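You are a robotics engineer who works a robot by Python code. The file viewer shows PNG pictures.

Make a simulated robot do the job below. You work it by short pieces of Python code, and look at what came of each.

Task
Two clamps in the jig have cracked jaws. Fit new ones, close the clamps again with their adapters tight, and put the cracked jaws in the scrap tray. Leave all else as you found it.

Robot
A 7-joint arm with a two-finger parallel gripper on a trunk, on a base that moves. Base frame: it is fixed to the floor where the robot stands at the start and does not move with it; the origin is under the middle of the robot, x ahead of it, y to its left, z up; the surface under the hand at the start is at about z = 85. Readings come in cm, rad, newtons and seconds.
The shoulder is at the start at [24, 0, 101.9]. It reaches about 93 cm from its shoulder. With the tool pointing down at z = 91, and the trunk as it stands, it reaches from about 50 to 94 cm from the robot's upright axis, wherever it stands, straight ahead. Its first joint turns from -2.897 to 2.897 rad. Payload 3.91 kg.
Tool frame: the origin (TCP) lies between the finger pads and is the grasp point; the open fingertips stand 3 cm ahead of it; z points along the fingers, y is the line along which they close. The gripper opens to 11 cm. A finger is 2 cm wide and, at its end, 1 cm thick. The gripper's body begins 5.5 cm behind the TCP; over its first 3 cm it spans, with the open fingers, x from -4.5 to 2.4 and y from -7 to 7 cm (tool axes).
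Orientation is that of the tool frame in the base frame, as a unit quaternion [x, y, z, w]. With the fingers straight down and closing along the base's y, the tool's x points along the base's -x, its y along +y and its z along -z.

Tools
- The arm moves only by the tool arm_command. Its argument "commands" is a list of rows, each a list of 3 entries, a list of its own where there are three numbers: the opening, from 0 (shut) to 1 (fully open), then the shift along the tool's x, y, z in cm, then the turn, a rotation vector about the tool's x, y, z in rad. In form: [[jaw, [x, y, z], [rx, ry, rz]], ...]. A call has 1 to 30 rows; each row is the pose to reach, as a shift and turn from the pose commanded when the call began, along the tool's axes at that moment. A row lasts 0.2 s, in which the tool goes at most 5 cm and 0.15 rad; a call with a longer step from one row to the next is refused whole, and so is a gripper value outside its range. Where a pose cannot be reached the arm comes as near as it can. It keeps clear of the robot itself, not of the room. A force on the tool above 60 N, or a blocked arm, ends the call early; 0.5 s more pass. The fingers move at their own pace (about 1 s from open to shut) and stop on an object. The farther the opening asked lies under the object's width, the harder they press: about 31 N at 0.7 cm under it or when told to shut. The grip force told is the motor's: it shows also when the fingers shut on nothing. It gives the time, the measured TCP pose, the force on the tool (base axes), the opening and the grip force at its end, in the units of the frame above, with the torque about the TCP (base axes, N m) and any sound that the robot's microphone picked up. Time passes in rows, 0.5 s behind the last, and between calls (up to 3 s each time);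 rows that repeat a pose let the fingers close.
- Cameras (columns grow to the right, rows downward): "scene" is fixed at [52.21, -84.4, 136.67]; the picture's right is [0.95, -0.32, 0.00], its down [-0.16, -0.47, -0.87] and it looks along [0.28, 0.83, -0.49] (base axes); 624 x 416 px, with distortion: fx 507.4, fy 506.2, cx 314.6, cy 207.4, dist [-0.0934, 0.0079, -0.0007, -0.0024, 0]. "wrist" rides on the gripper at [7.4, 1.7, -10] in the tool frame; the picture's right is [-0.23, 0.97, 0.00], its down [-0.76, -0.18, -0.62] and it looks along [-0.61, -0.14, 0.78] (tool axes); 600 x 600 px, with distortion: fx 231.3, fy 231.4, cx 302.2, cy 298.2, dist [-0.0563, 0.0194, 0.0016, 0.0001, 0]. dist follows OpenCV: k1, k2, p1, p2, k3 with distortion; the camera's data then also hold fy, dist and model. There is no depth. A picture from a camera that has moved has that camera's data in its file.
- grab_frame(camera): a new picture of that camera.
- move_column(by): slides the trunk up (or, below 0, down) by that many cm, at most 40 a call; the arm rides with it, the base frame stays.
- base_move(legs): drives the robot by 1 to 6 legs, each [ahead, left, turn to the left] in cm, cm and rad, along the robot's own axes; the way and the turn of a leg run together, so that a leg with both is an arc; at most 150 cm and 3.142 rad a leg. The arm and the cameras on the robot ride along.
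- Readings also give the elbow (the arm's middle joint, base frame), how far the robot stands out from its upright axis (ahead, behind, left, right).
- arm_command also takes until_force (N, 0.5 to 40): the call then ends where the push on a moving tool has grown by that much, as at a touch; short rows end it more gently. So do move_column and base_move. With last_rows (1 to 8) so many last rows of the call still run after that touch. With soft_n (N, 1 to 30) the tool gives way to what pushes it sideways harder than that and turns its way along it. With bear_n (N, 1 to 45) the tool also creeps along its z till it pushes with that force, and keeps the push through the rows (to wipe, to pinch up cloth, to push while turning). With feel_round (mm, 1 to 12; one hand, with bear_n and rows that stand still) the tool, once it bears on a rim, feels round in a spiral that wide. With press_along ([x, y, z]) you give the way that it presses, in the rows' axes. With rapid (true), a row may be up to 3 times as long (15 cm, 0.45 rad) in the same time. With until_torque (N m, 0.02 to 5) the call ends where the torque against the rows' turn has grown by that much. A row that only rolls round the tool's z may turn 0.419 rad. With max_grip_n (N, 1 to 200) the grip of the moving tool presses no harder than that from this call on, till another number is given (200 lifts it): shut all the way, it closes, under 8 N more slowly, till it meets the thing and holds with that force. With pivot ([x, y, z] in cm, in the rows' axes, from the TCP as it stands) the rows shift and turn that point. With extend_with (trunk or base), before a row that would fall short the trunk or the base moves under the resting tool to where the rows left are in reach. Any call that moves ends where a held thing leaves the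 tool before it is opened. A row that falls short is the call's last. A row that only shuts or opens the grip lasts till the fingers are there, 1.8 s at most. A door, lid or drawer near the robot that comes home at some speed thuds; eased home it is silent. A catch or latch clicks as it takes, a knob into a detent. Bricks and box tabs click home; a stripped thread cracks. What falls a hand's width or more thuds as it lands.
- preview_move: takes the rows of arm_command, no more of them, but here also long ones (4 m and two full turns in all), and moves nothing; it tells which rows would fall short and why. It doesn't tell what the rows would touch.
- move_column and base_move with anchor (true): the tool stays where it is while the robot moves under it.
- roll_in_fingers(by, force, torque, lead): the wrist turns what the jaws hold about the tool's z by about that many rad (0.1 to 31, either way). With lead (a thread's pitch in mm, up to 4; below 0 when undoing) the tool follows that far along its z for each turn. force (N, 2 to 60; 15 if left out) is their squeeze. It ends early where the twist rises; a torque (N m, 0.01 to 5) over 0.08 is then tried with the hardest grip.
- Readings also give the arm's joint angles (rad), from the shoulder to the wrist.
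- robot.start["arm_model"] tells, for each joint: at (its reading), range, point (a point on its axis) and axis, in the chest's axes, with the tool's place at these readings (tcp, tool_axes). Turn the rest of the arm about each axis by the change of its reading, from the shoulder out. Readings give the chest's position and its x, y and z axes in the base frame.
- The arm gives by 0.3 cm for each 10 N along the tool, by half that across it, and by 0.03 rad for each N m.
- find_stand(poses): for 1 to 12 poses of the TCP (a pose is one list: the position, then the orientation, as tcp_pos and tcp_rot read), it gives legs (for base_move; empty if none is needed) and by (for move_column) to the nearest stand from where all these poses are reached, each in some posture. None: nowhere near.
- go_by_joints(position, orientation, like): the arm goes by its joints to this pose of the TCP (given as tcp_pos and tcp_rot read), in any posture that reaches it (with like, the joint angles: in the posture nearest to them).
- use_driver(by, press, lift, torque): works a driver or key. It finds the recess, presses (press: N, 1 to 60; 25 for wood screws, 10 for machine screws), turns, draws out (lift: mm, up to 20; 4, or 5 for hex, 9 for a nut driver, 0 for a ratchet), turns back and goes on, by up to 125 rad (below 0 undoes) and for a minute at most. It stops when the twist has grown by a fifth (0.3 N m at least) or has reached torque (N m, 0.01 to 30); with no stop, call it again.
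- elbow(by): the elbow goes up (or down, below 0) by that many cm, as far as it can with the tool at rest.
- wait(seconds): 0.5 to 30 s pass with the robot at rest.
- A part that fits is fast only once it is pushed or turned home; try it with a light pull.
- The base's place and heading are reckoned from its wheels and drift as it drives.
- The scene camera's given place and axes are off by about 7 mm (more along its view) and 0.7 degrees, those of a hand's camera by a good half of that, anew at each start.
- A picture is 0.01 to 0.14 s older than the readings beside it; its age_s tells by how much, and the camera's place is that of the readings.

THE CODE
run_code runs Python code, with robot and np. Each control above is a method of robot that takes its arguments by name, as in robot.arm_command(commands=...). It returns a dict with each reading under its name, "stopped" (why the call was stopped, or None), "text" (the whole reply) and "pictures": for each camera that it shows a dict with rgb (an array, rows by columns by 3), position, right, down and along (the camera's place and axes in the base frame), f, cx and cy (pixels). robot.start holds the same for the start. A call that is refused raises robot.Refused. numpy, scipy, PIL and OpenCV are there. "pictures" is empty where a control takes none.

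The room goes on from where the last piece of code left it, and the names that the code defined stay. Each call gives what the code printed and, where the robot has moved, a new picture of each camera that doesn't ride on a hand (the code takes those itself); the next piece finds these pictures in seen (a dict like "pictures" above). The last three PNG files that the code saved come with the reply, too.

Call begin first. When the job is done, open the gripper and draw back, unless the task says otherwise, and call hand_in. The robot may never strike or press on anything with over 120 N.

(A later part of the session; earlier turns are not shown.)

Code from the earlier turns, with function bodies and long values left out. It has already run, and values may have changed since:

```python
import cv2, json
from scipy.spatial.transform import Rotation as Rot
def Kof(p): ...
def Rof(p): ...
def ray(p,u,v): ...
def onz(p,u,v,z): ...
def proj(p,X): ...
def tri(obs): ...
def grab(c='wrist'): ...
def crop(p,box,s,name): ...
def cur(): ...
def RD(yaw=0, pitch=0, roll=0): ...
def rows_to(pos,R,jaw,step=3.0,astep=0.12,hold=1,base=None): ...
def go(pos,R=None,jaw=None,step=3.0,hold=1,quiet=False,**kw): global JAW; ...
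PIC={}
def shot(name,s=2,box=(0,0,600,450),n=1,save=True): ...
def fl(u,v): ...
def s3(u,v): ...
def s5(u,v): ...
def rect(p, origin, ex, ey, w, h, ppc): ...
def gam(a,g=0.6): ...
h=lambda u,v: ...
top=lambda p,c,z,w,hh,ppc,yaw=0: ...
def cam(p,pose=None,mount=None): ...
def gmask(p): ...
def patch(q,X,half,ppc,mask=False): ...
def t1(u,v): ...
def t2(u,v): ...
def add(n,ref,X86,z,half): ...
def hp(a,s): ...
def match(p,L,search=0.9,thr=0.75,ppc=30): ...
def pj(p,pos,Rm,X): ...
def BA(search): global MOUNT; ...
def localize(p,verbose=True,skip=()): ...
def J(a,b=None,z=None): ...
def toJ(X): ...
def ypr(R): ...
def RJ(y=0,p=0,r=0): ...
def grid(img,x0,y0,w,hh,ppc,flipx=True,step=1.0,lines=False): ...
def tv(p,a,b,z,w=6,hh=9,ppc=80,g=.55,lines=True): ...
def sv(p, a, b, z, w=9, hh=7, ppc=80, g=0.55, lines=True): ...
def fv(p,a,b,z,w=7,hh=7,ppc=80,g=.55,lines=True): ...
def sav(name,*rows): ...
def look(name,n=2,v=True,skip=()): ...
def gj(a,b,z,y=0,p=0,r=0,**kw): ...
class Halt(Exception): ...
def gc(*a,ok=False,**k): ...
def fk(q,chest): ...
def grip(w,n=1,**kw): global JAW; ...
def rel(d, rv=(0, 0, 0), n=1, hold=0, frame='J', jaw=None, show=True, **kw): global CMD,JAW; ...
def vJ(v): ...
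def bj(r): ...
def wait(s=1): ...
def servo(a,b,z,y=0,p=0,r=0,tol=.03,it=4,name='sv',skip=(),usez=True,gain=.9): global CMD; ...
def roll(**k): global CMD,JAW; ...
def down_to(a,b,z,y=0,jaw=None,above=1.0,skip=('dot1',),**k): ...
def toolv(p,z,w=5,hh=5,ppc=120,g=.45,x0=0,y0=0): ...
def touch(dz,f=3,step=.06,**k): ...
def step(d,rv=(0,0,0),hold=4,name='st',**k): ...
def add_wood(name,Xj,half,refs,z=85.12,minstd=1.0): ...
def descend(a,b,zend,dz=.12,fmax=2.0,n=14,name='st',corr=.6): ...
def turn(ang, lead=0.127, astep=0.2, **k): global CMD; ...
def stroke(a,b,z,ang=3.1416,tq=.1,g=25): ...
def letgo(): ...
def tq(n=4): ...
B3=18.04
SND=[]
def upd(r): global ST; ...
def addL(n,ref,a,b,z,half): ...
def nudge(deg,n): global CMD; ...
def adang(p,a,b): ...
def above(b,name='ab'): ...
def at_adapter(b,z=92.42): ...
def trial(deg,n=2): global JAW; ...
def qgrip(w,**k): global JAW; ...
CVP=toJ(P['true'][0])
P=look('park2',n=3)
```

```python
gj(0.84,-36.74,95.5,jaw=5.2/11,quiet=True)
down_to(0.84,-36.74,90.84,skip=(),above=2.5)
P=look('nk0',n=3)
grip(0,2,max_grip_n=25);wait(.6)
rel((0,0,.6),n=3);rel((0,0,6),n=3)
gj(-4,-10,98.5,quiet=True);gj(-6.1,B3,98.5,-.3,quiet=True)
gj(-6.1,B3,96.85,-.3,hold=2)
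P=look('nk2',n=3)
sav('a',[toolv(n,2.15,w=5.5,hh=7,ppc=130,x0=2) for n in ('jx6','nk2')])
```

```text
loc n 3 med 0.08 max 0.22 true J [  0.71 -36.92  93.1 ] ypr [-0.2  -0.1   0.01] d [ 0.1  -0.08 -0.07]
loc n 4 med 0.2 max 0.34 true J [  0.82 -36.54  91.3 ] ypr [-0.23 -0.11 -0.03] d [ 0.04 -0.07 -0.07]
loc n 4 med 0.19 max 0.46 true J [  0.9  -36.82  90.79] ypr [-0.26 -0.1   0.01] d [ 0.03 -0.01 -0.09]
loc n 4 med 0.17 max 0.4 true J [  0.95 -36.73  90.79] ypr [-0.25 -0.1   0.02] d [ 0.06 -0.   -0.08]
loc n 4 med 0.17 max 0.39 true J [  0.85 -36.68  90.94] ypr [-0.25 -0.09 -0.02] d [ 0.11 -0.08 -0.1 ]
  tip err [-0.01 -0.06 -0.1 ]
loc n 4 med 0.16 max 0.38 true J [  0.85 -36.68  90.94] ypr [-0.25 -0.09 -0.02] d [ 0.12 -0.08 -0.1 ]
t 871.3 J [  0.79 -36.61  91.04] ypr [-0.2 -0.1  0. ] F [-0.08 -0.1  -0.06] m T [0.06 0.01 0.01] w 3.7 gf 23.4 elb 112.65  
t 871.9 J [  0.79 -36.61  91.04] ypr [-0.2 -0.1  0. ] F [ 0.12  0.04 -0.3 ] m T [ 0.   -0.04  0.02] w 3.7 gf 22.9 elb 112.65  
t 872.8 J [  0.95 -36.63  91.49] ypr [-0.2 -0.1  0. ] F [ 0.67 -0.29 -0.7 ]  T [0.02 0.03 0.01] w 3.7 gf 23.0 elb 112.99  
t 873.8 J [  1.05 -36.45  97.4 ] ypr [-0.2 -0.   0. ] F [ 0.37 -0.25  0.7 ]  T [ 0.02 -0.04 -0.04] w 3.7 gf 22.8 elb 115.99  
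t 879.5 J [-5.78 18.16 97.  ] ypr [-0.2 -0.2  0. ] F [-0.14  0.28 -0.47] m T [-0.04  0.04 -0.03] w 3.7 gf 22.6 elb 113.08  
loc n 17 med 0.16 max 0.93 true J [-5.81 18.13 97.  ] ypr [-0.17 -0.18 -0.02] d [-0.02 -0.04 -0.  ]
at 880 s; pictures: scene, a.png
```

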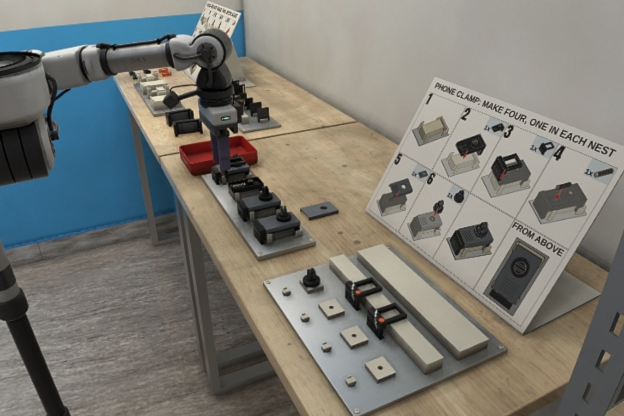

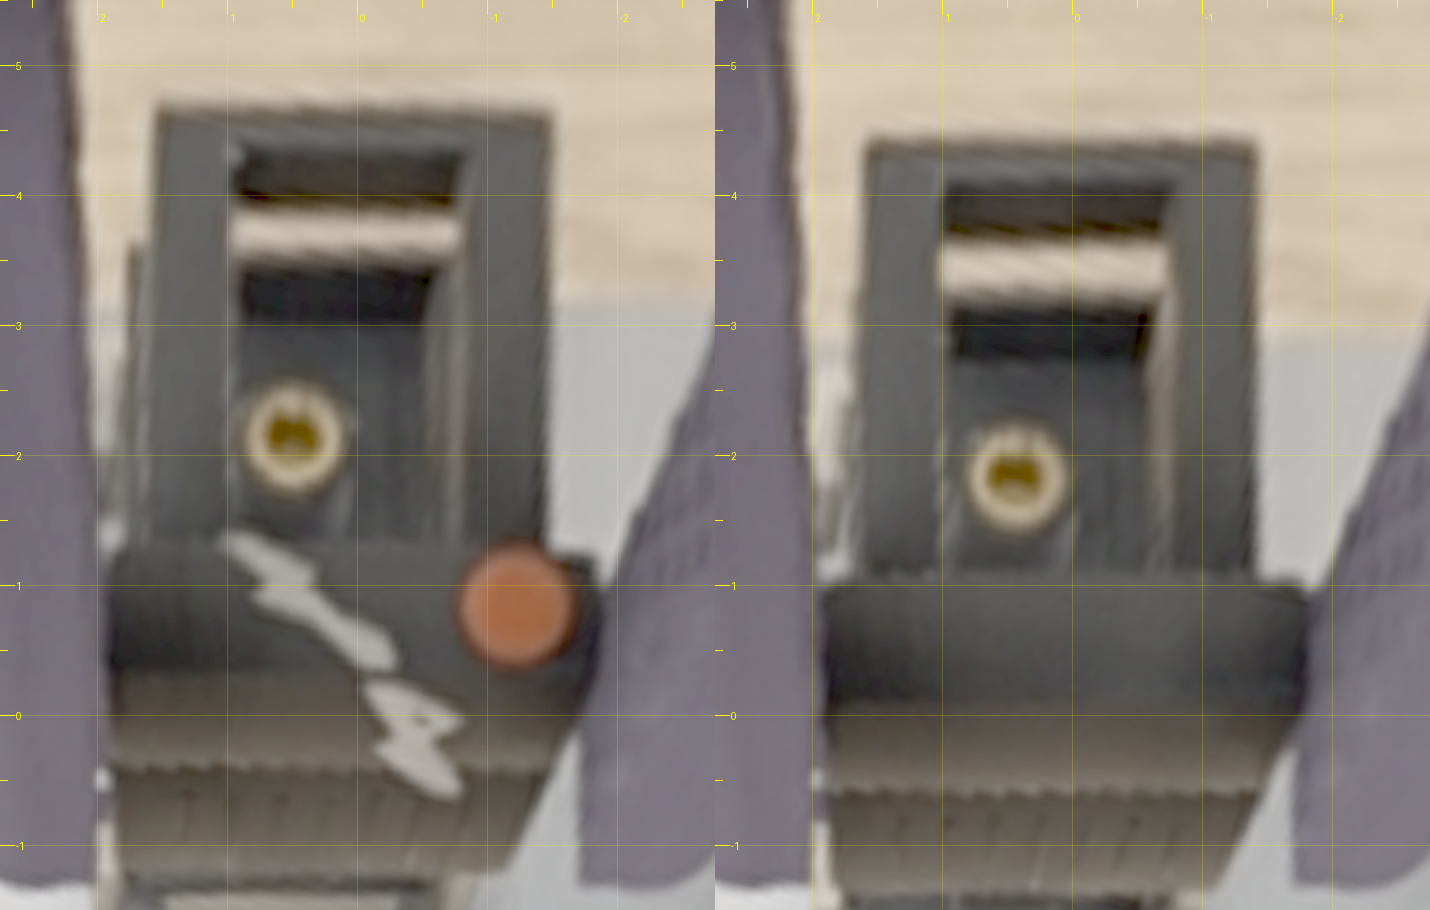

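```python
def prof(n,z,a0,a1,y0,y1):
    q=cam(PIC[n],(np.zeros(3),Rot.identity()));ppc=200
    im=rect(q,[-(a0+a1)/2,(y0+y1)/2,z],[0,-1,0],[-1,0,0],abs(y1-y0),a1-a0,ppc).astype(float).mean(2)
    return im
def edge_a(n,z,a0,a1,y0,y1,sign):
    v=np.sqrt(prof(n,z,a0,a1,y0,y1)).mean(1)[::-1];v=cv2.GaussianBlur(v.reshape(-1,1),(1,0),0,sigmaY=4).ravel();g=np.gradient(v)*sign
    k=g.argmax();w=np.clip(g-g[k]*.5,0,None);w[np.abs(np.arange(len(g))-k)>25]=0
    return a0+(w*np.arange(len(g))).sum()/w.sum()/200
def edge_y(n,z,a0,a1,y0,y1,sign):
    v=np.sqrt(prof(n,z,a0,a1,y0,y1)).mean(0)[::-1];v=cv2.GaussianBlur(v.reshape(-1,1),(1,0),0,sigmaY=4).ravel();g=np.gradient(v)*sign
    k=g.argmax();w=np.clip(g-g[k]*.5,0,None);w[np.abs(np.arange(len(g))-k)>25]=0
    return y0+(w*np.arange(len(g))).sum()/w.sum()/200
for n in ('jw6','nj2','jx6','nk2','park1','park2','nj0','nk0'):
    print(n,'far',round(edge_a(n,2.15,4.2,5.0,-1.2,1.2,1),3),'inner top',round(edge_a(n,2.15,3.95,4.5,-.5,.6,1),3),'headlow',round(edge_a(n,3.1,-.3,.4,-1,1.5,1),3),'platebot',round(edge_a(n,4.83,-.4,.4,-1.5,-.5,-1),3),round(edge_a(n,4.83,-.4,.4,1.3,1.7,-1),3),'L',round(edge_y(n,2.15,3.7,4.2,1.3,1.9,1),3),'R',round(edge_y(n,2.15,3.7,4.2,-1.8,-1.2,-1),3),toJ(PIC[n]['true'][0]).round(2))
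sav('a',[toolv(n,2.15,w=5.5,hh=7.5,ppc=100,x0=1.8) for n in ('park1','nk0','nk2')])
```

```text
jw6 far 4.619 inner top 4.294 headlow 0.075 platebot -0.129 -0.132 L 1.586 R -1.491 [-6.09  0.01 96.81]
nj2 far 4.636 inner top 4.306 headlow 0.04 platebot -0.116 -0.103 L 1.594 R -1.502 [-6.08  0.04 96.79]
jx6 far 4.679 inner top 4.343 headlow 0.117 platebot -0.103 -0.125 L 1.585 R -1.494 [-6.13 17.99 96.85]
nk2 far 4.426 inner top 4.413 headlow -0.085 platebot -0.357 0.065 L 1.615 R -1.431 [-5.81 18.13 97.  ]
park1 far 4.628 inner top 4.289 headlow 0.076 platebot 0.042 0.08 L 1.568 R -1.498 [  0.77 -30.02  90.84]
park2 far 4.691 inner top 4.341 headlow 0.119 platebot 0.086 0.124 L 1.571 R -1.484 [  0.92 -23.16  90.84]
nj0 far 4.338 inner top 4.329 headlow 0.079 platebot 0.056 -0.315 L 1.654 R -1.439 [  0.88 -23.29  90.8 ]
nk0 far 4.239 inner top 4.192 headlow -0.001 platebot 0.009 -0.0 L 1.466 R -1.566 [  0.85 -36.68  90.94]
at 880 s; pictures: a.png
```

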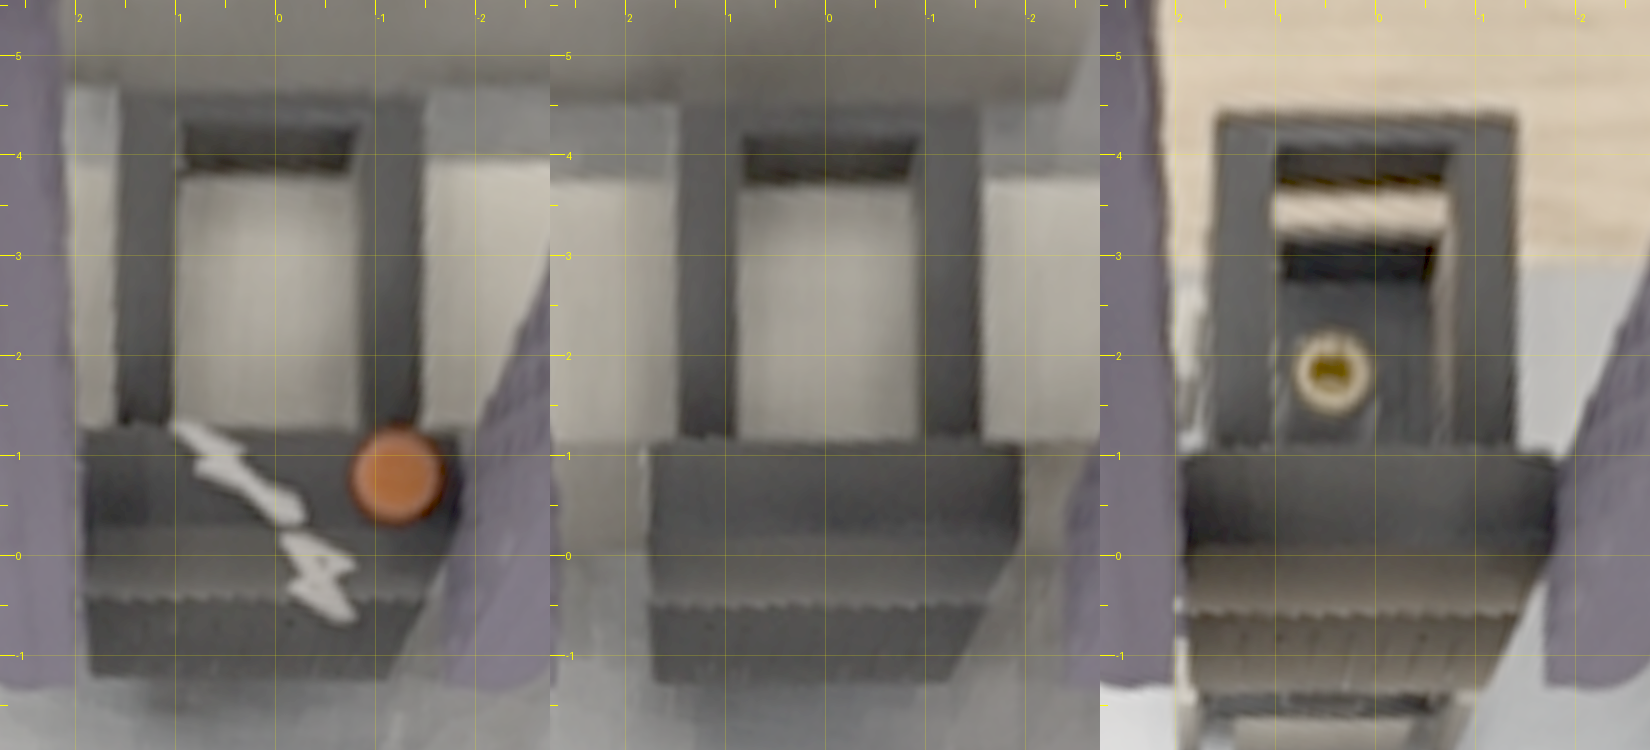

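```python
P=look('sv');e=np.array([-6.0,18.02,92.8])-toJ(P['true'][0]);rel(e,n=4,hold=2,show=False)
P=look('sv');e=np.array([-5.55,18.02,92.5])-toJ(P['true'][0]);rel(e,n=2,hold=2,show=False)
P=servo(-5.47,18.01,92.35,-0.3,it=6,tol=.025)
descend(-5.47,18.01,91.25,dz=.1)
sav('a',[tv(n,-3,B3,89.1,w=5.5,hh=7,ppc=120,g=.45,lines=False) for n in ('jx1','st')])
```

```text
loc n 16 med 0.15 max 0.92 true J [-5.81 18.12 97.  ] ypr [-0.17 -0.19 -0.02] d [-0.02 -0.04  0.  ]
loc n 12 med 0.2 max 1.03 true J [-6.2  17.85 92.61] ypr [-0.14 -0.18 -0.02] d [ 0.08  0.07 -0.08]
loc n 12 med 0.22 max 0.98 true J [-5.5  18.07 92.62] ypr [-0.17 -0.18 -0.02] d [ 0.04 -0.01  0.03]
loc n 13 med 0.14 max 1.22 true J [-5.45 18.03 92.34] ypr [-0.12 -0.16 -0.01] d [0.06 0.04 0.08]
  tip err [-0.02 -0.02  0.01]
true [-5.44 18.05 92.24] [-0.14 -0.2   0.04] F [-0.18 -0.13  0.16] T [-0.01 -0.02 -0.03] w 3.7  
true [-5.45 18.05 92.14] [-0.15 -0.19  0.03] F [ 0.02  0.15 -0.08] T [ 0.02  0.01 -0.05] w 3.7  
true [-5.45 18.05 91.96] [-0.14 -0.19  0.02] F [-0.38  0.   -0.22] T [-0.01 -0.03 -0.01] w 3.7  
true [-5.45 18.06 91.87] [-0.17 -0.19 -0.04] F [-0.16  0.21 -0.2 ] T [ 0.01  0.01 -0.01] w 3.7  
true [-5.49 17.96 91.86] [-0.15 -0.17  0.  ] F [-0.24 -0.12 -0.06] T [-0.01  0.    0.01] w 3.7  
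true [-5.45 18.07 91.75] [-0.16 -0.18 -0.07] F [-0.08 -0.06 -0.47] T [0.01 0.01 0.01] w 3.7  
true [-5.45 18.06 91.65] [-0.16 -0.21 -0.05] F [-0.24 -0.2  -0.41] T [ 0.01 -0.02  0.  ] w 3.7  
true [-5.45 18.05 91.55] [-0.17 -0.21 -0.03] F [-0.11 -0.14 -0.29] T [ 0.07 -0.04 -0.03] w 3.7  
true [-5.49 17.96 91.44] [-0.15 -0.22 -0.03] F [ 0.03  0.33 -0.29] T [-0.04 -0.06  0.03] w 3.7  
true [-5.56 18.   91.42] [-0.19  0.04 -0.08] F [ 0.71 -0.32  2.83] T [-0.06 -0.03  0.  ] w 3.7
at 891 s; pictures: scene, a.png
```

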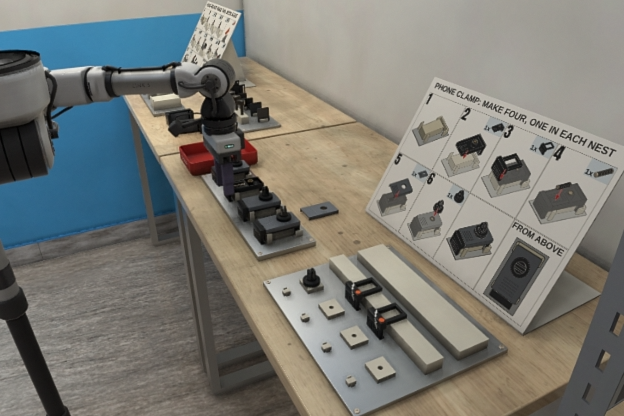

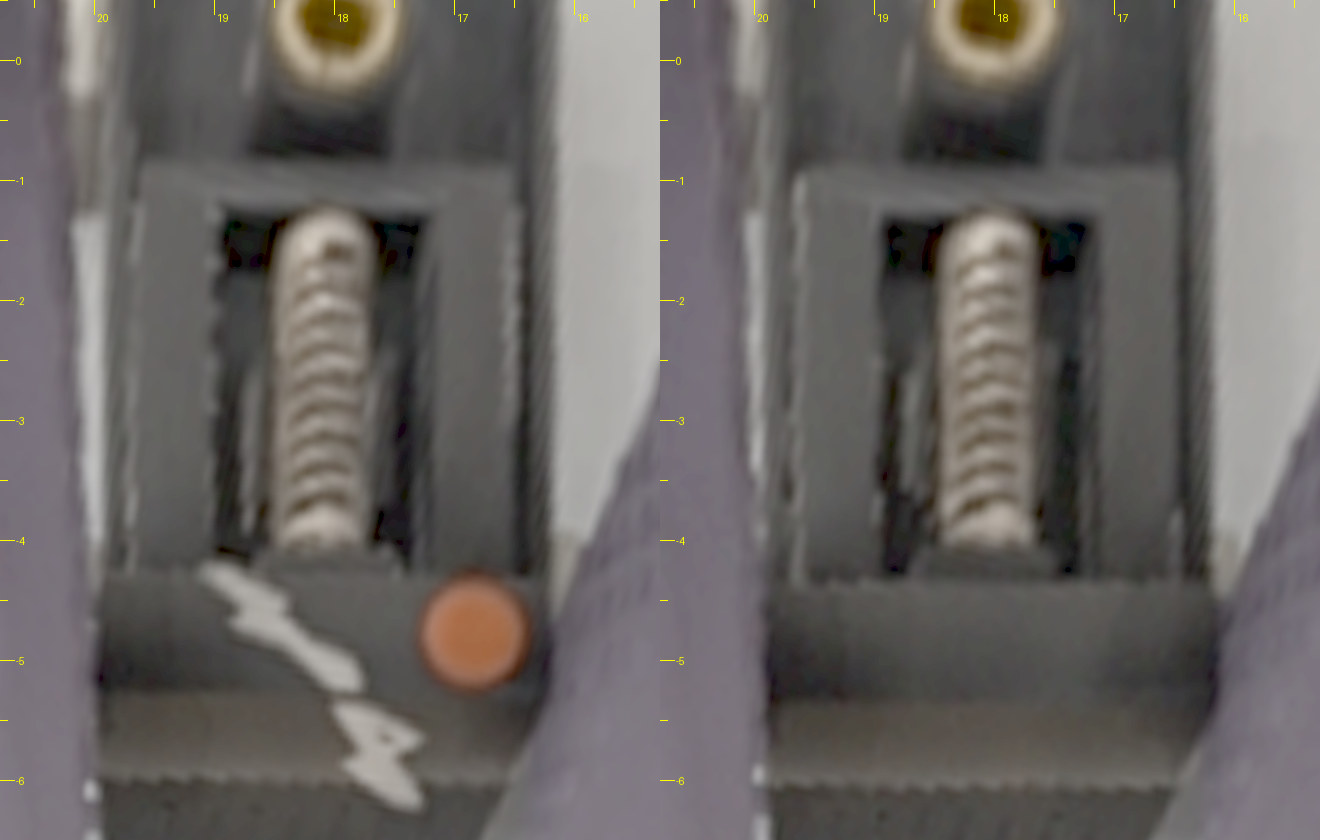

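```python
step((0.04,0,.08))
grip(5.2,2)
rel((-.1,0,4.8),n=4)
gj(4.5,B3-1.6,96.2,jaw=1,quiet=True);gj(4.5,B3-1.6,93.5,hold=2);look('in8',n=4)
gj(4.5,B3-1.6,96.2,quiet=True)
gj(CVP[0]+5,CVP[1]-1.6,96,hold=2);look('cvp2',n=3)
sav('a',[tv(n,-1.5,B3,89.1,ppc=120,g=.4,lines=True) for n in('in7','in8')])
sav('b',[tv('cvp2',10.5,6,85.95,ppc=100)]);print(CVP)
```

```text
true [-5.45 18.02 91.42] [-0.15 -0.22 -0.04] F [-0.88 -0.43  2.74] T [0.   0.02 0.  ] w 3.7  
t 893.5 J [-5.43 17.98 91.35] ypr [-0.2 -0.2  0. ] F [-0.02 -0.47  1.34] m T [ 0.01 -0.    0.03] w 5.19 gf 0.1 elb 109.92  
t 894.7 J [-5.44 17.94 96.26] ypr [-0.2 -0.2  0. ] F [-0.24 -0.27 -0.1 ]  T [ 0.    0.01 -0.03] w 5.19 gf 0.1 elb 112.6  
t 896.9 J [ 4.59 16.25 93.49] ypr [-0.2 -0.3  0.4] F [0.05 0.27 0.39] m T [-0.02  0.    0.  ] w 11.0 gf 0.2 elb 111.39  
loc n 7 med 0.13 max 2.65 true J [ 4.59 16.24 93.54] ypr [-0.21 -0.18  0.35] d [ 0.01 -0.01  0.05]
t 899.5 J [15.48  4.23 95.76] ypr [-0.2 -0.3  0.4] F [ 0.54 -0.11 -0.06] m T [-0.   -0.01 -0.02] w 11.0 gf 0.0 elb 113.43  
loc n 8 med 0.17 max 0.41 true J [15.61  4.2  95.76] ypr [-0.22 -0.31  0.43] d [ 0.14 -0.01 -0.  ]
[10.46055266  5.99577178 88.1079    ]
at 899 s; pictures: scene, a.png, b.png
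```

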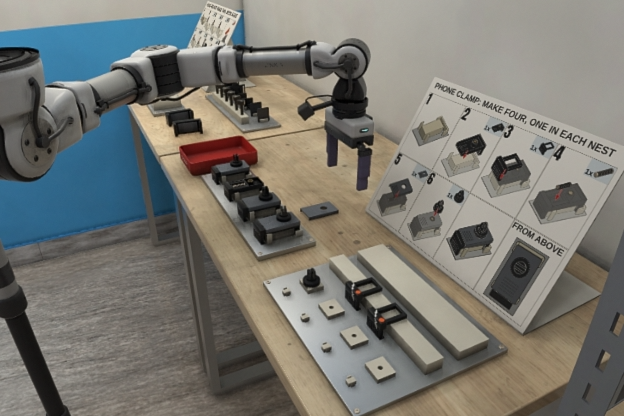

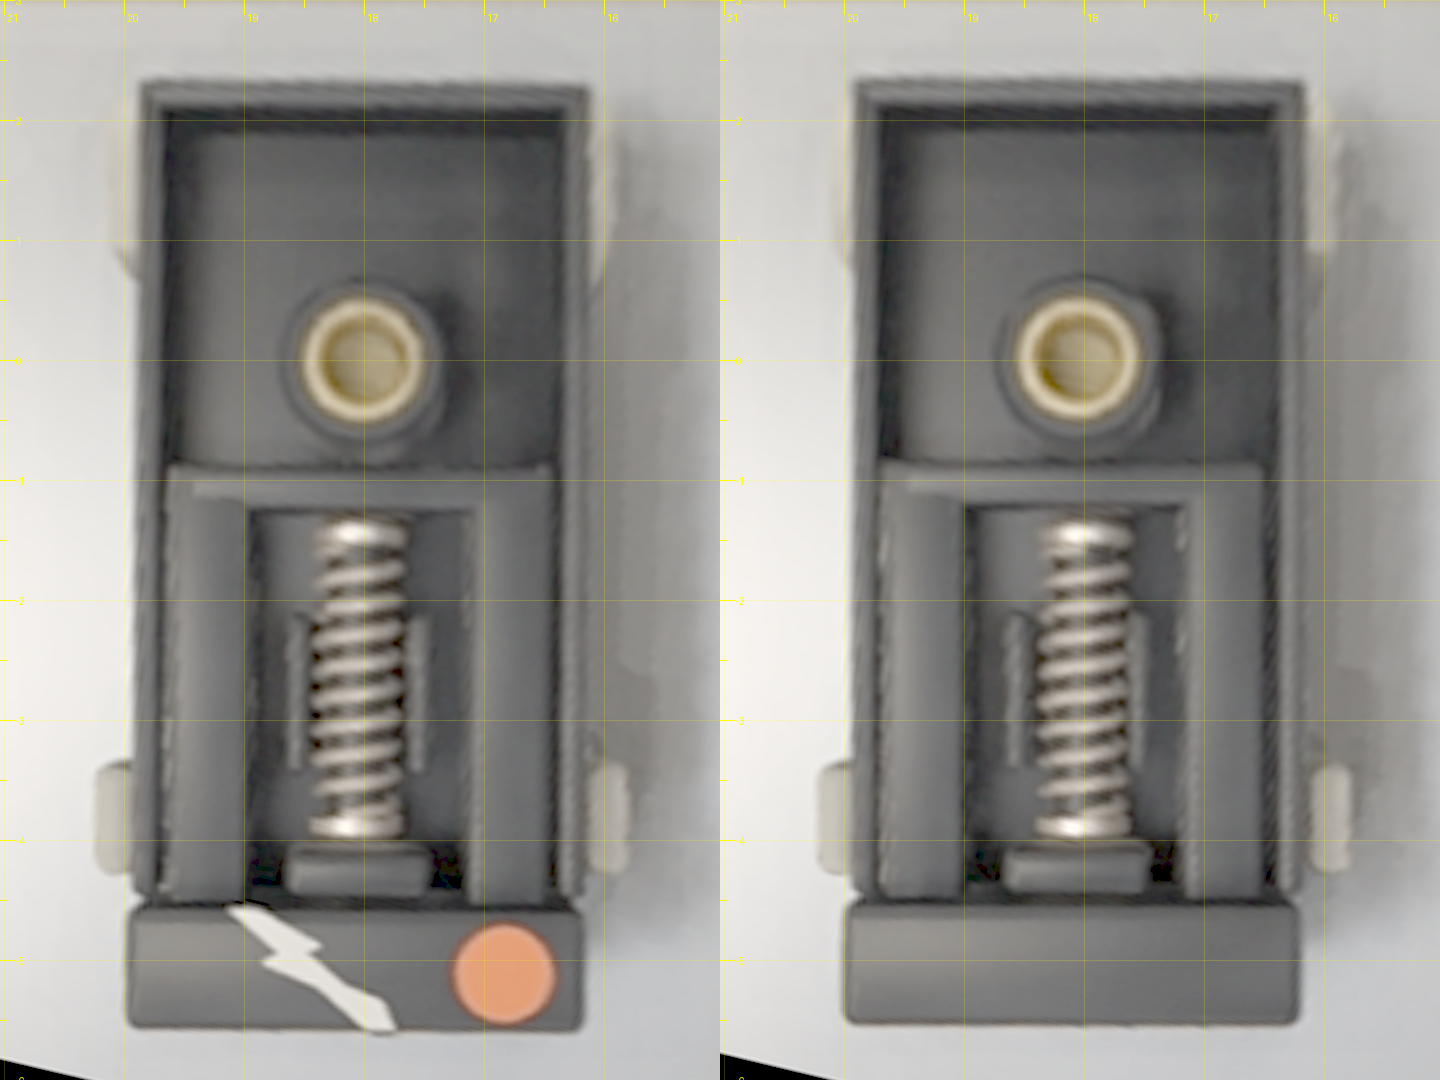

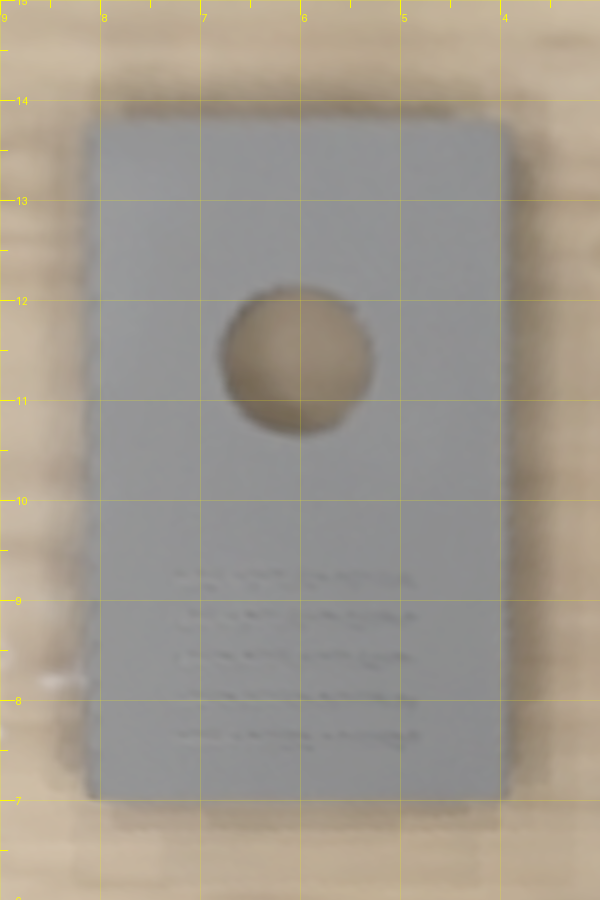

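```python
gj(10.42,5.96,93,jaw=5.6/11,quiet=True)
down_to(10.42,5.96,88.2,skip=(),above=1.8)
grip(0,2,max_grip_n=200);wait(.6)
P=look('cy0',n=3)
rel((0,0,1),n=2);rel((0,0,7),n=3)
gj(-1,B3-.06,96,0,quiet=True)
gj(-1,B3-.06,93.2,0,hold=2,quiet=True)
P=look('sv');e=np.array([-.98,B3-.06,92.7])-toJ(P['true'][0]);rel(e,n=2,hold=2,show=False)
P=servo(-.98,B3-.06,92.5,0,it=5)
sav('a',[toolv(n,2.22,w=6,hh=9,ppc=90,x0=-.5) for n in ('cx1','cw0','cy0','sv')])
```

```text
loc n 9 med 0.09 max 0.52 true J [10.41  5.93 90.04] ypr [-0.2   0.05  0.09] d [0.   0.01 0.07]
loc n 7 med 0.09 max 0.49 true J [10.48  5.94 88.34] ypr [-0.2   0.03  0.11] d [ 0.07  0.05 -0.03]
loc n 7 med 0.1 max 0.38 true J [10.49  5.94 88.23] ypr [-0.21  0.    0.09] d [ 0.1  -0.05 -0.02]
loc n 7 med 0.07 max 0.46 true J [10.35  5.89 88.23] ypr [-0.2   0.03  0.11] d [-0.01  0.03  0.02]
loc n 7 med 0.09 max 0.36 true J [10.46  6.   88.24] ypr [-0.22 -0.03  0.07] d [ 0.03 -0.04  0.  ]
  tip err [-0.04 -0.04 -0.04]
t 905.8 J [10.43  6.04 88.23] ypr [-0.2  0.   0.2] F [ 0.01  0.09 -0.14] m T [0.03 0.04 0.01] w 4.16 gf 31.1 elb 108.92  
t 906.4 J [10.43  6.04 88.23] ypr [-0.2  0.   0.2] F [-0.15  0.7  -0.18] m T [0.02 0.01 0.02] w 4.16 gf 31.2 elb 108.92  
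loc n 7 med 0.11 max 0.87 true J [10.45  6.   88.23] ypr [-0.2  -0.01  0.09] d [ 0.03 -0.04  0.  ]
t 907.2 J [10.28  6.1  89.3 ] ypr [-0.2  0.   0.2] F [ 0.61 -0.69  0.5 ]  T [0.01 0.04 0.  ] w 4.16 gf 30.7 elb 109.57  
t 908.3 J [10.46  6.21 96.32] ypr [-0.2  0.   0.2] F [-0.35 -0.35  0.1 ]  T [-0.01  0.03  0.01] w 4.16 gf 30.7 elb 113.39  
loc n 11 med 0.14 max 0.34 true J [-1.01 18.   93.14] ypr [-0.17  0.06  0.08] d [ 0.09  0.   -0.  ]
loc n 12 med 0.21 max 1.2 true J [-0.99 18.02 92.65] ypr [-0.17  0.04  0.07] d [ 0.08 -0.06 -0.04]
loc n 12 med 0.15 max 1.81 true J [-0.99 18.   92.55] ypr [-0.15  0.01  0.08] d [-0.07  0.04  0.  ]
loc n 12 med 0.15 max 1.7 true J [-0.95 17.86 92.45] ypr [-0.16  0.04  0.09] d [ 0.    0.02 -0.02]
loc n 11 med 0.21 max 1.44 true J [-1.   18.01 92.45] ypr [-0.16  0.09  0.02] d [ 0.05  0.03 -0.  ]
loc n 12 med 0.24 max 1.46 true J [-0.99 18.01 92.54] ypr [-0.16  0.    0.06] d [ 0.09  0.03 -0.05]
  tip err [ 0.01 -0.03 -0.04]
at 914 s; pictures: scene
```

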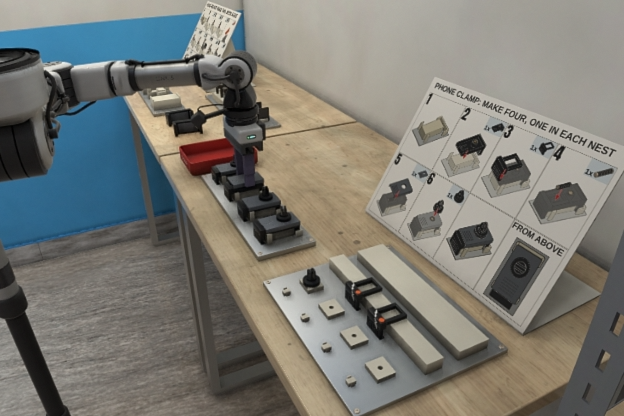

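```python
sav('a',[toolv(n,2.22,w=6,hh=9,ppc=90,x0=-.5) for n in ('cw0','cy0','sv')])
for n in ('cv9','cx1','cw0','cy0','sv'): print(n,round(edge_a(n,2.22,3.0,3.7,-1.5,1.5,1),3))
```

```text
cv9 3.392
cx1 3.414
cw0 3.386
cy0 3.338
sv 3.319
at 914 s; pictures: a.png
```

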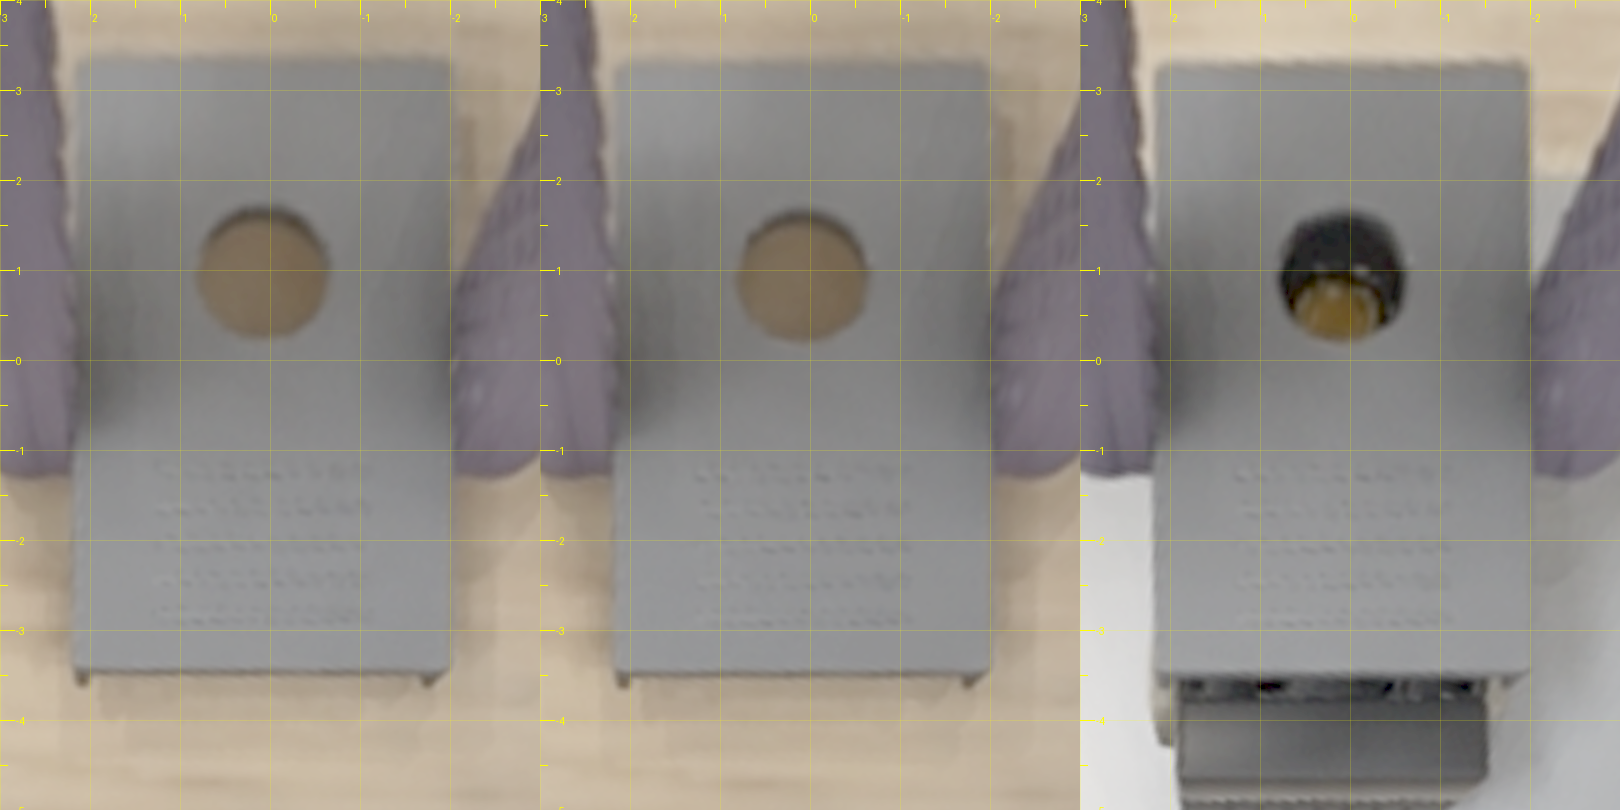

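```python
descend(-0.96,B3-.06,91.5,fmax=3,dz=.11)
sav('a',[toolv(n,2.25,w=6,hh=9,ppc=90,x0=-.5) for n in ('cx1','st')]);print(SND[-2:])
```

```text
true [-0.91 17.95 92.43] [-0.17  0.05  0.08] F [-0.15 -0.04 -0.49] T [ 0.01 -0.03  0.01] w 4.16  
true [-1.   18.01 92.27] [-0.19  0.06  0.03] F [ 0.   -0.21 -0.2 ] T [0.02 0.01 0.  ] w 4.16  
true [-0.92 17.96 92.18] [-0.18  0.09  0.04] F [ 0.31 -0.26  0.01] T [-0.01 -0.03 -0.01] w 4.16  
true [-0.93 17.96 92.08] [-0.19  0.15  0.03] F [ 0.18 -0.15 -0.13] T [-0.01  0.01  0.01] w 4.16  
true [-0.92 17.96 91.97] [-0.19  0.13  0.03] F [-0.17 -0.08 -0.15] T [-0.04  0.04  0.  ] w 4.16  
true [-0.92 17.95 91.98] [-0.17  0.12  0.03] F [-0.29 -0.16 -0.21] T [-0.02 -0.03 -0.03] w 4.16  
true [-0.93 17.96 91.87] [-0.18  0.07  0.  ] F [-0.43  0.11 -0.3 ] T [-0.02  0.    0.03] w 4.16  
true [-0.94 18.01 91.79] [-0.17  0.1   0.04] F [-0.84 -0.62  0.49] T [-0.04  0.02  0.02] w 4.16  
   *** HEARD snap at 922.4
true [-0.98 18.   91.75] [-0.16  0.05 -0.06] F [-1.55 -0.34  0.75] T [-0.02  0.    0.05] w 4.16  {'heard': 'snap'}
true [-0.98 17.97 91.74] [-0.11  0.05  0.1 ] F [-3.43 -0.04  4.71] T [-0.01  0.06  0.03] w 4.16  
[(807.8, 'pop'), (922.4, 'snap')]
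at 923 s; pictures: scene, a.png
```

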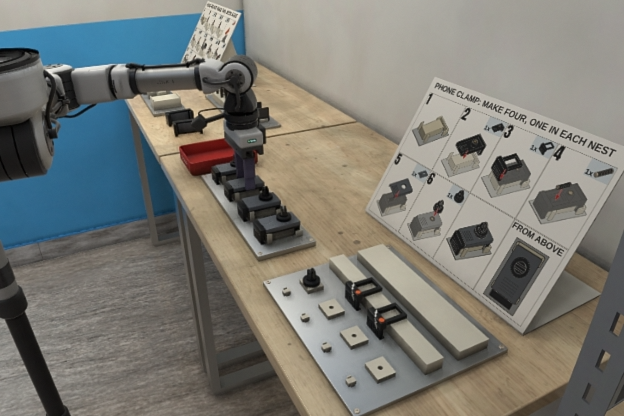

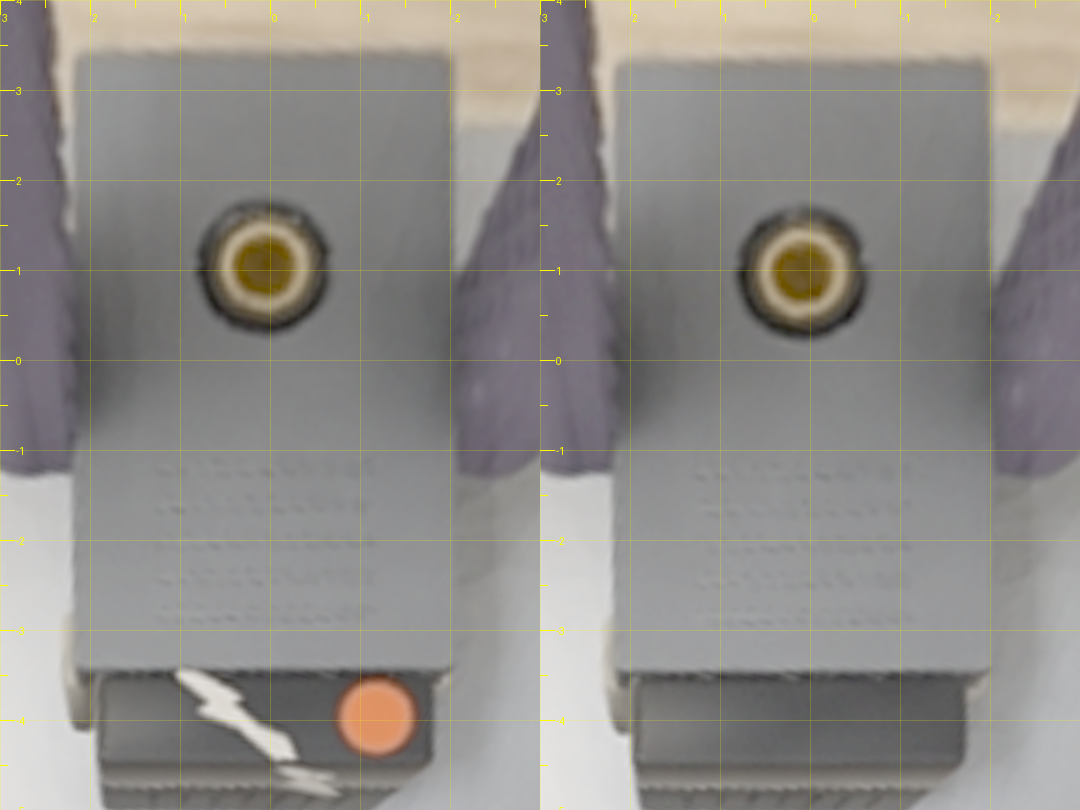

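```python
step((-.06,0,.15))
grip(5.6,2)
rel((0,0,4.5),n=3)
gj(5,B3-1.5,96.3,hold=2);look('k3e',n=3)
gj(-2.37,-16.45,96.3,jaw=4.2/11,quiet=True)
down_to(-2.37,-16.45,89.65,skip=(),above=3.5)
grip(0,2,max_grip_n=20);wait(.6)
P=look('ad6',n=3)
rel((0,0,.8),n=4);rel((0,0,7),n=3)
gj(0,B3-.05,97.3,quiet=True)
gj(0,B3-.05,94,hold=2,quiet=True)
P=look('ad7',n=3)
sav('a',[toolv(n,2.9,ppc=110) for n in ('ad2','ad6','ad7')],[tv('k3e',-1.5,B3,89.45,ppc=100)]);print(SND[-2:])
```

```text
true [-0.99 17.97 91.75] [-0.14  0.08  0.06] F [-0.72 -0.18  0.39] T [ 0.01 -0.01  0.01] w 4.16  
t 925.4 J [-0.93 17.89 91.72] ypr [-0.2  0.   0.2] F [-0.07  0.06 -0.08] m T [0.01 0.02 0.  ] w 5.65 gf 0.0 elb 110.02  
t 926.4 J [-1.19 18.08 96.18] ypr [-0.2  0.1  0.2] F [ 0.28 -0.14 -0.6 ]  T [-0.03 -0.03  0.  ] w 5.65 gf 0.0 elb 112.06  
t 927.6 J [ 5.17 16.53 96.07] ypr [-0.1 -0.2  0. ] F [-0.05  0.2  -0.25] m T [-0.01  0.   -0.01] w 5.65 gf 0.1 elb 112.22  
loc n 9 med 0.11 max 1.13 true J [ 5.14 16.55 96.05] ypr [-0.12 -0.25  0.05] d [-0.03  0.01 -0.02]
loc n 8 med 0.14 max 0.38 true J [ -2.34 -16.26  92.88] ypr [-0.19 -0.26  0.01] d [0.02 0.05 0.  ]
loc n 6 med 0.18 max 0.51 true J [ -2.28 -16.52  90.05] ypr [-0.17 -0.25  0.04] d [-0.04 -0.2  -0.04]
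loc n 6 med 0.13 max 0.57 true J [ -2.37 -16.49  89.66] ypr [-0.15 -0.23  0.01] d [ 0.05  0.05 -0.07]
loc n 6 med 0.1 max 0.47 true J [ -2.37 -16.48  89.76] ypr [-0.16 -0.25  0.01] d [ 0.02 -0.15  0.16]
loc n 6 med 0.11 max 0.46 true J [ -2.36 -16.49  89.65] ypr [-0.15 -0.25  0.01] d [ 0.05  0.03 -0.02]
  tip err [ 0.01  0.04 -0.  ]
t 936.0 J [ -2.42 -16.49  89.68] ypr [-0.1 -0.2  0.1] F [ 0.15 -0.01  0.26] m T [ 0.01 -0.02  0.03] w 2.68 gf 18.3 elb 109.5  
t 936.6 J [ -2.42 -16.49  89.68] ypr [-0.1 -0.2  0.1] F [0.03 0.09 0.23] m T [-0.03 -0.01  0.02] w 2.68 gf 18.7 elb 109.5  
loc n 7 med 0.15 max 0.93 true J [ -2.36 -16.49  89.65] ypr [-0.16 -0.21  0.06] d [ 0.06  0.01 -0.03]
t 937.7 J [ -2.44 -16.46  90.51] ypr [-0.1 -0.2  0.1] F [-0.07  0.21 -0.3 ]  T [ 0.03 -0.02 -0.01] w 2.68 gf 18.1 elb 110.1  
t 938.7 J [ -2.41 -16.59  97.6 ] ypr [-0.1 -0.2  0. ] F [-0.23  0.54  0.1 ]  T [0.02 0.03 0.01] w 2.68 gf 18.5 elb 113.47  
loc n 13 med 0.13 max 0.68 true J [ 0.04 18.06 94.  ] ypr [-0.1  -0.18  0.01] d [ 0.12 -0.11  0.02]
[(807.8, 'pop'), (922.4, 'snap')]
at 943 s; pictures: scene, a.png
```

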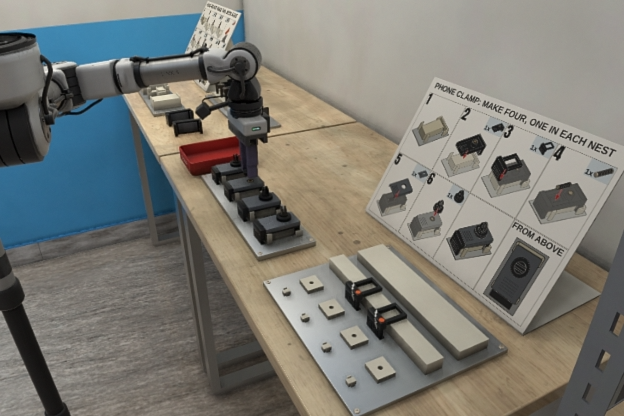

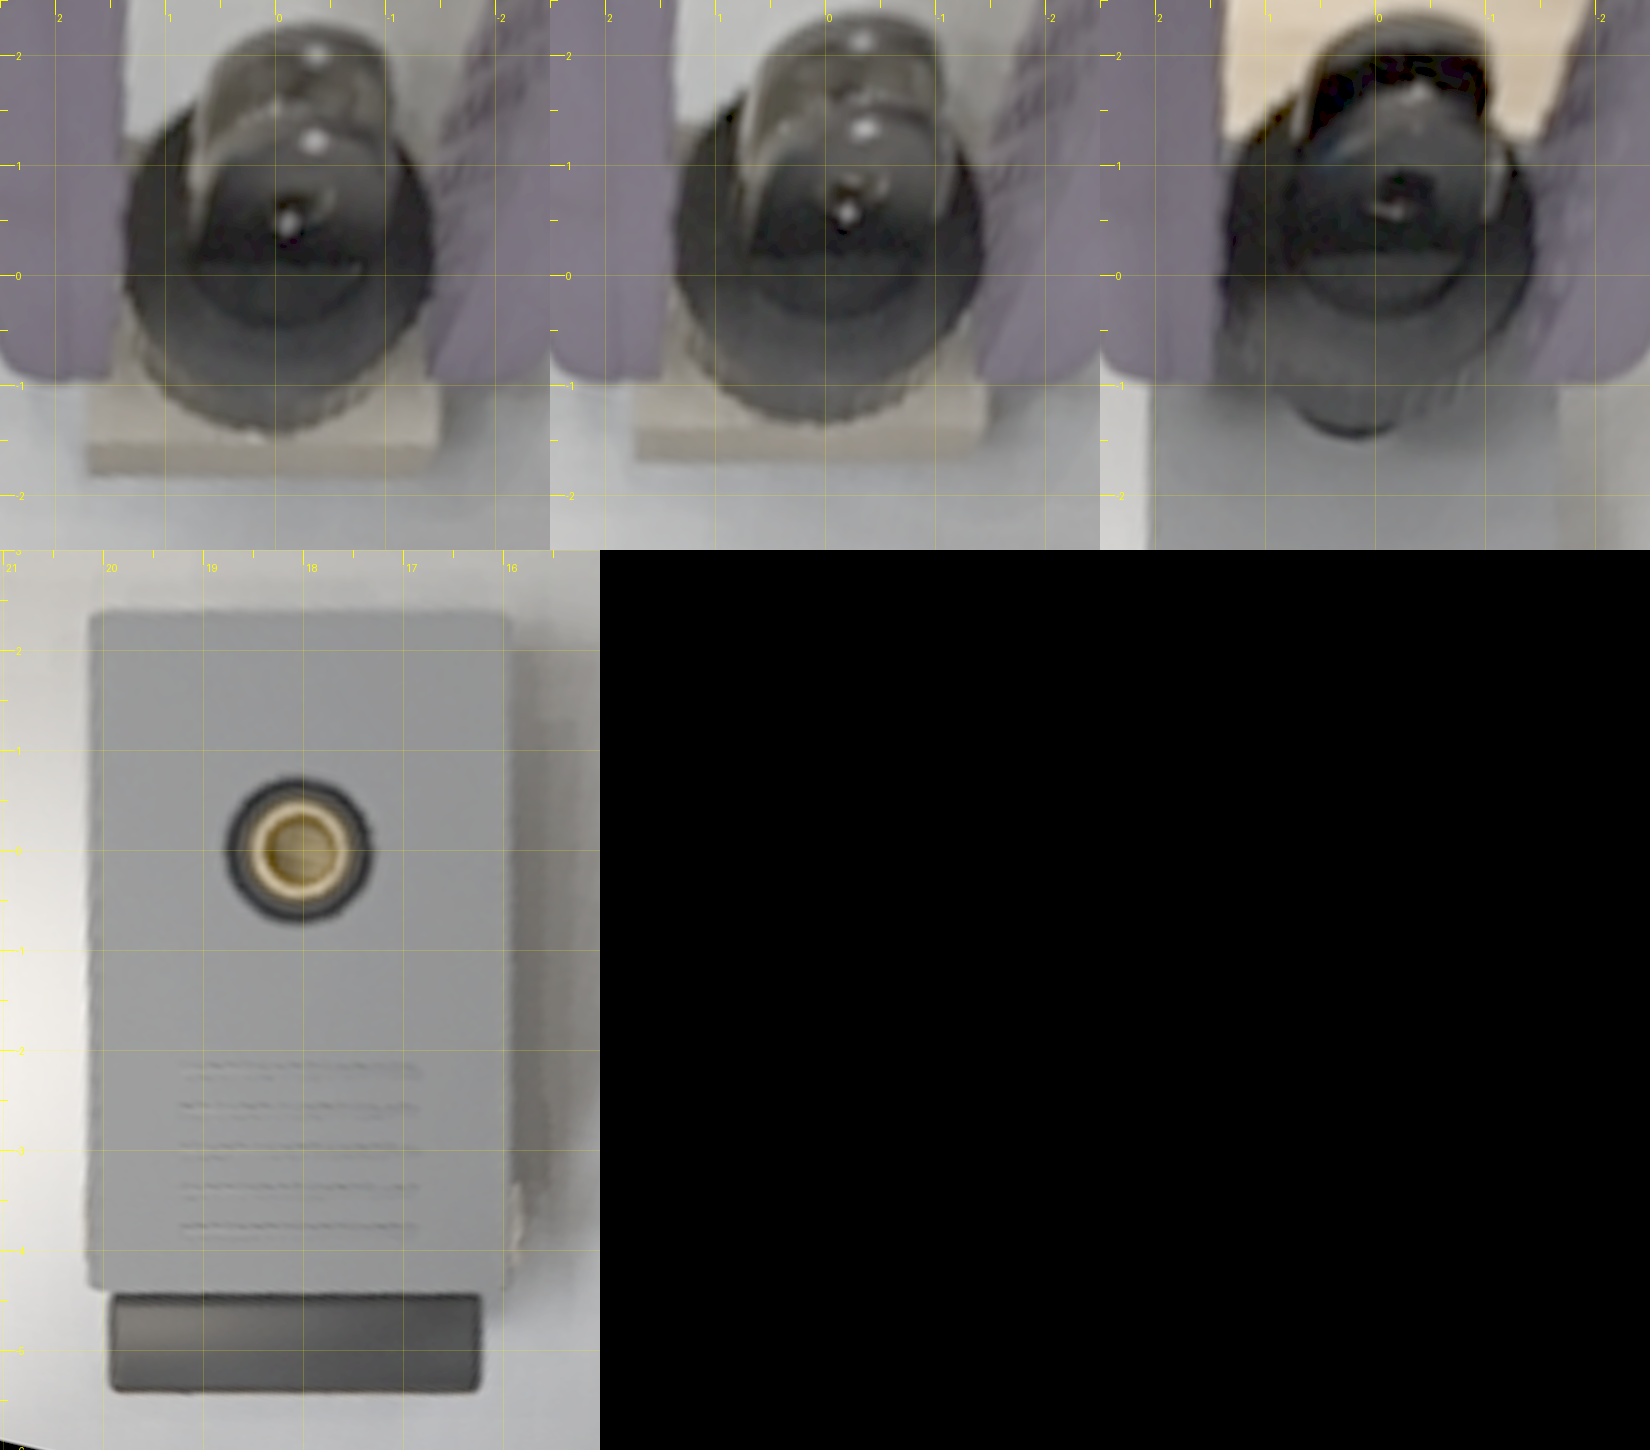

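```python
rel((-.1,-.05,-.5),hold=1)
servo(-0.09,17.99,93.25,it=4)
r=descend(-0.09,17.99,92.5,dz=.1,fmax=2.5)
if r['F'][2]<2: r=step((0,0,-.08))
print('start z',r['J'][2])
r=turn(1.5708,until_torque=.15);look('sv')
sav('a',[toolv(n,2.9,ppc=110) for n in ('ad7','st','sv')])
```

```text
t 943.2 J [ 0.02 18.01 93.67] ypr [-0.1 -0.2  0.1] F [-0.06  0.31  0.1 ]  T [-0.03  0.01 -0.03] w 2.68 gf 18.1 elb 110.36  
loc n 12 med 0.25 max 0.59 true J [ 0.05 18.06 93.59] ypr [-0.1  -0.14  0.02] d [ 0.02  0.05 -0.08]
loc n 13 med 0.26 max 0.76 true J [-0.13 17.91 93.28] ypr [-0.1  -0.14  0.02] d [ 0.07 -0.03 -0.04]
loc n 11 med 0.15 max 0.7 true J [-0.08 17.97 93.18] ypr [-0.12 -0.14  0.1 ] d [ 0.07  0.09 -0.1 ]
loc n 12 med 0.27 max 0.7 true J [-0.08 17.99 93.27] ypr [-0.11 -0.15  0.04] d [-0.06 -0.03  0.02]
  tip err [ 0.   -0.   -0.02]
true [-0.08 18.   93.16] [-0.11 -0.17  0.05] F [-0.02  0.21 -0.12] T [-0.01  0.03 -0.02] w 2.68  
true [ 0.   17.94 93.06] [-0.11 -0.11  0.07] F [ 0.3  -0.29 -0.43] T [-0.02 -0.01  0.02] w 2.68  
true [-0.04 17.96 92.91] [-0.13 -0.09  0.06] F [ 0.11  0.36 -0.3 ] T [-0.05 -0.03  0.01] w 2.68  
true [-0.12 17.99 92.91] [-0.11 -0.16  0.1 ] F [ 0.78 -0.3  -0.11] T [0. 0. 0.] w 2.68  
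true [-0.1  17.99 92.79] [-0.13 -0.18 -0.13] F [ 0.53 -1.16 -0.3 ] T [-0.06 -0.02  0.01] w 2.68  
true [-0.12 17.98 92.8 ] [-0.16 -0.04 -0.23] F [ 0.99 -1.98  4.09] T [-0.18 -0.01  0.01] w 2.68  
start z 92.80423206320116
t 953.0 J [-0.1  18.   92.71] ypr [-89.9  -0.    0. ] F [ 3.01 -0.55  5.71] m T [-0.01  0.    0.01] w 2.68 gf 18.0 elb 111.5  
   q7 1.065
loc n 8 med 0.12 max 1.57 true J [-0.2  18.06 92.74] ypr [-89.94  -0.09  -0.  ] d [-0.11  0.04  0.03]
at 953 s; pictures: scene, a.png
```

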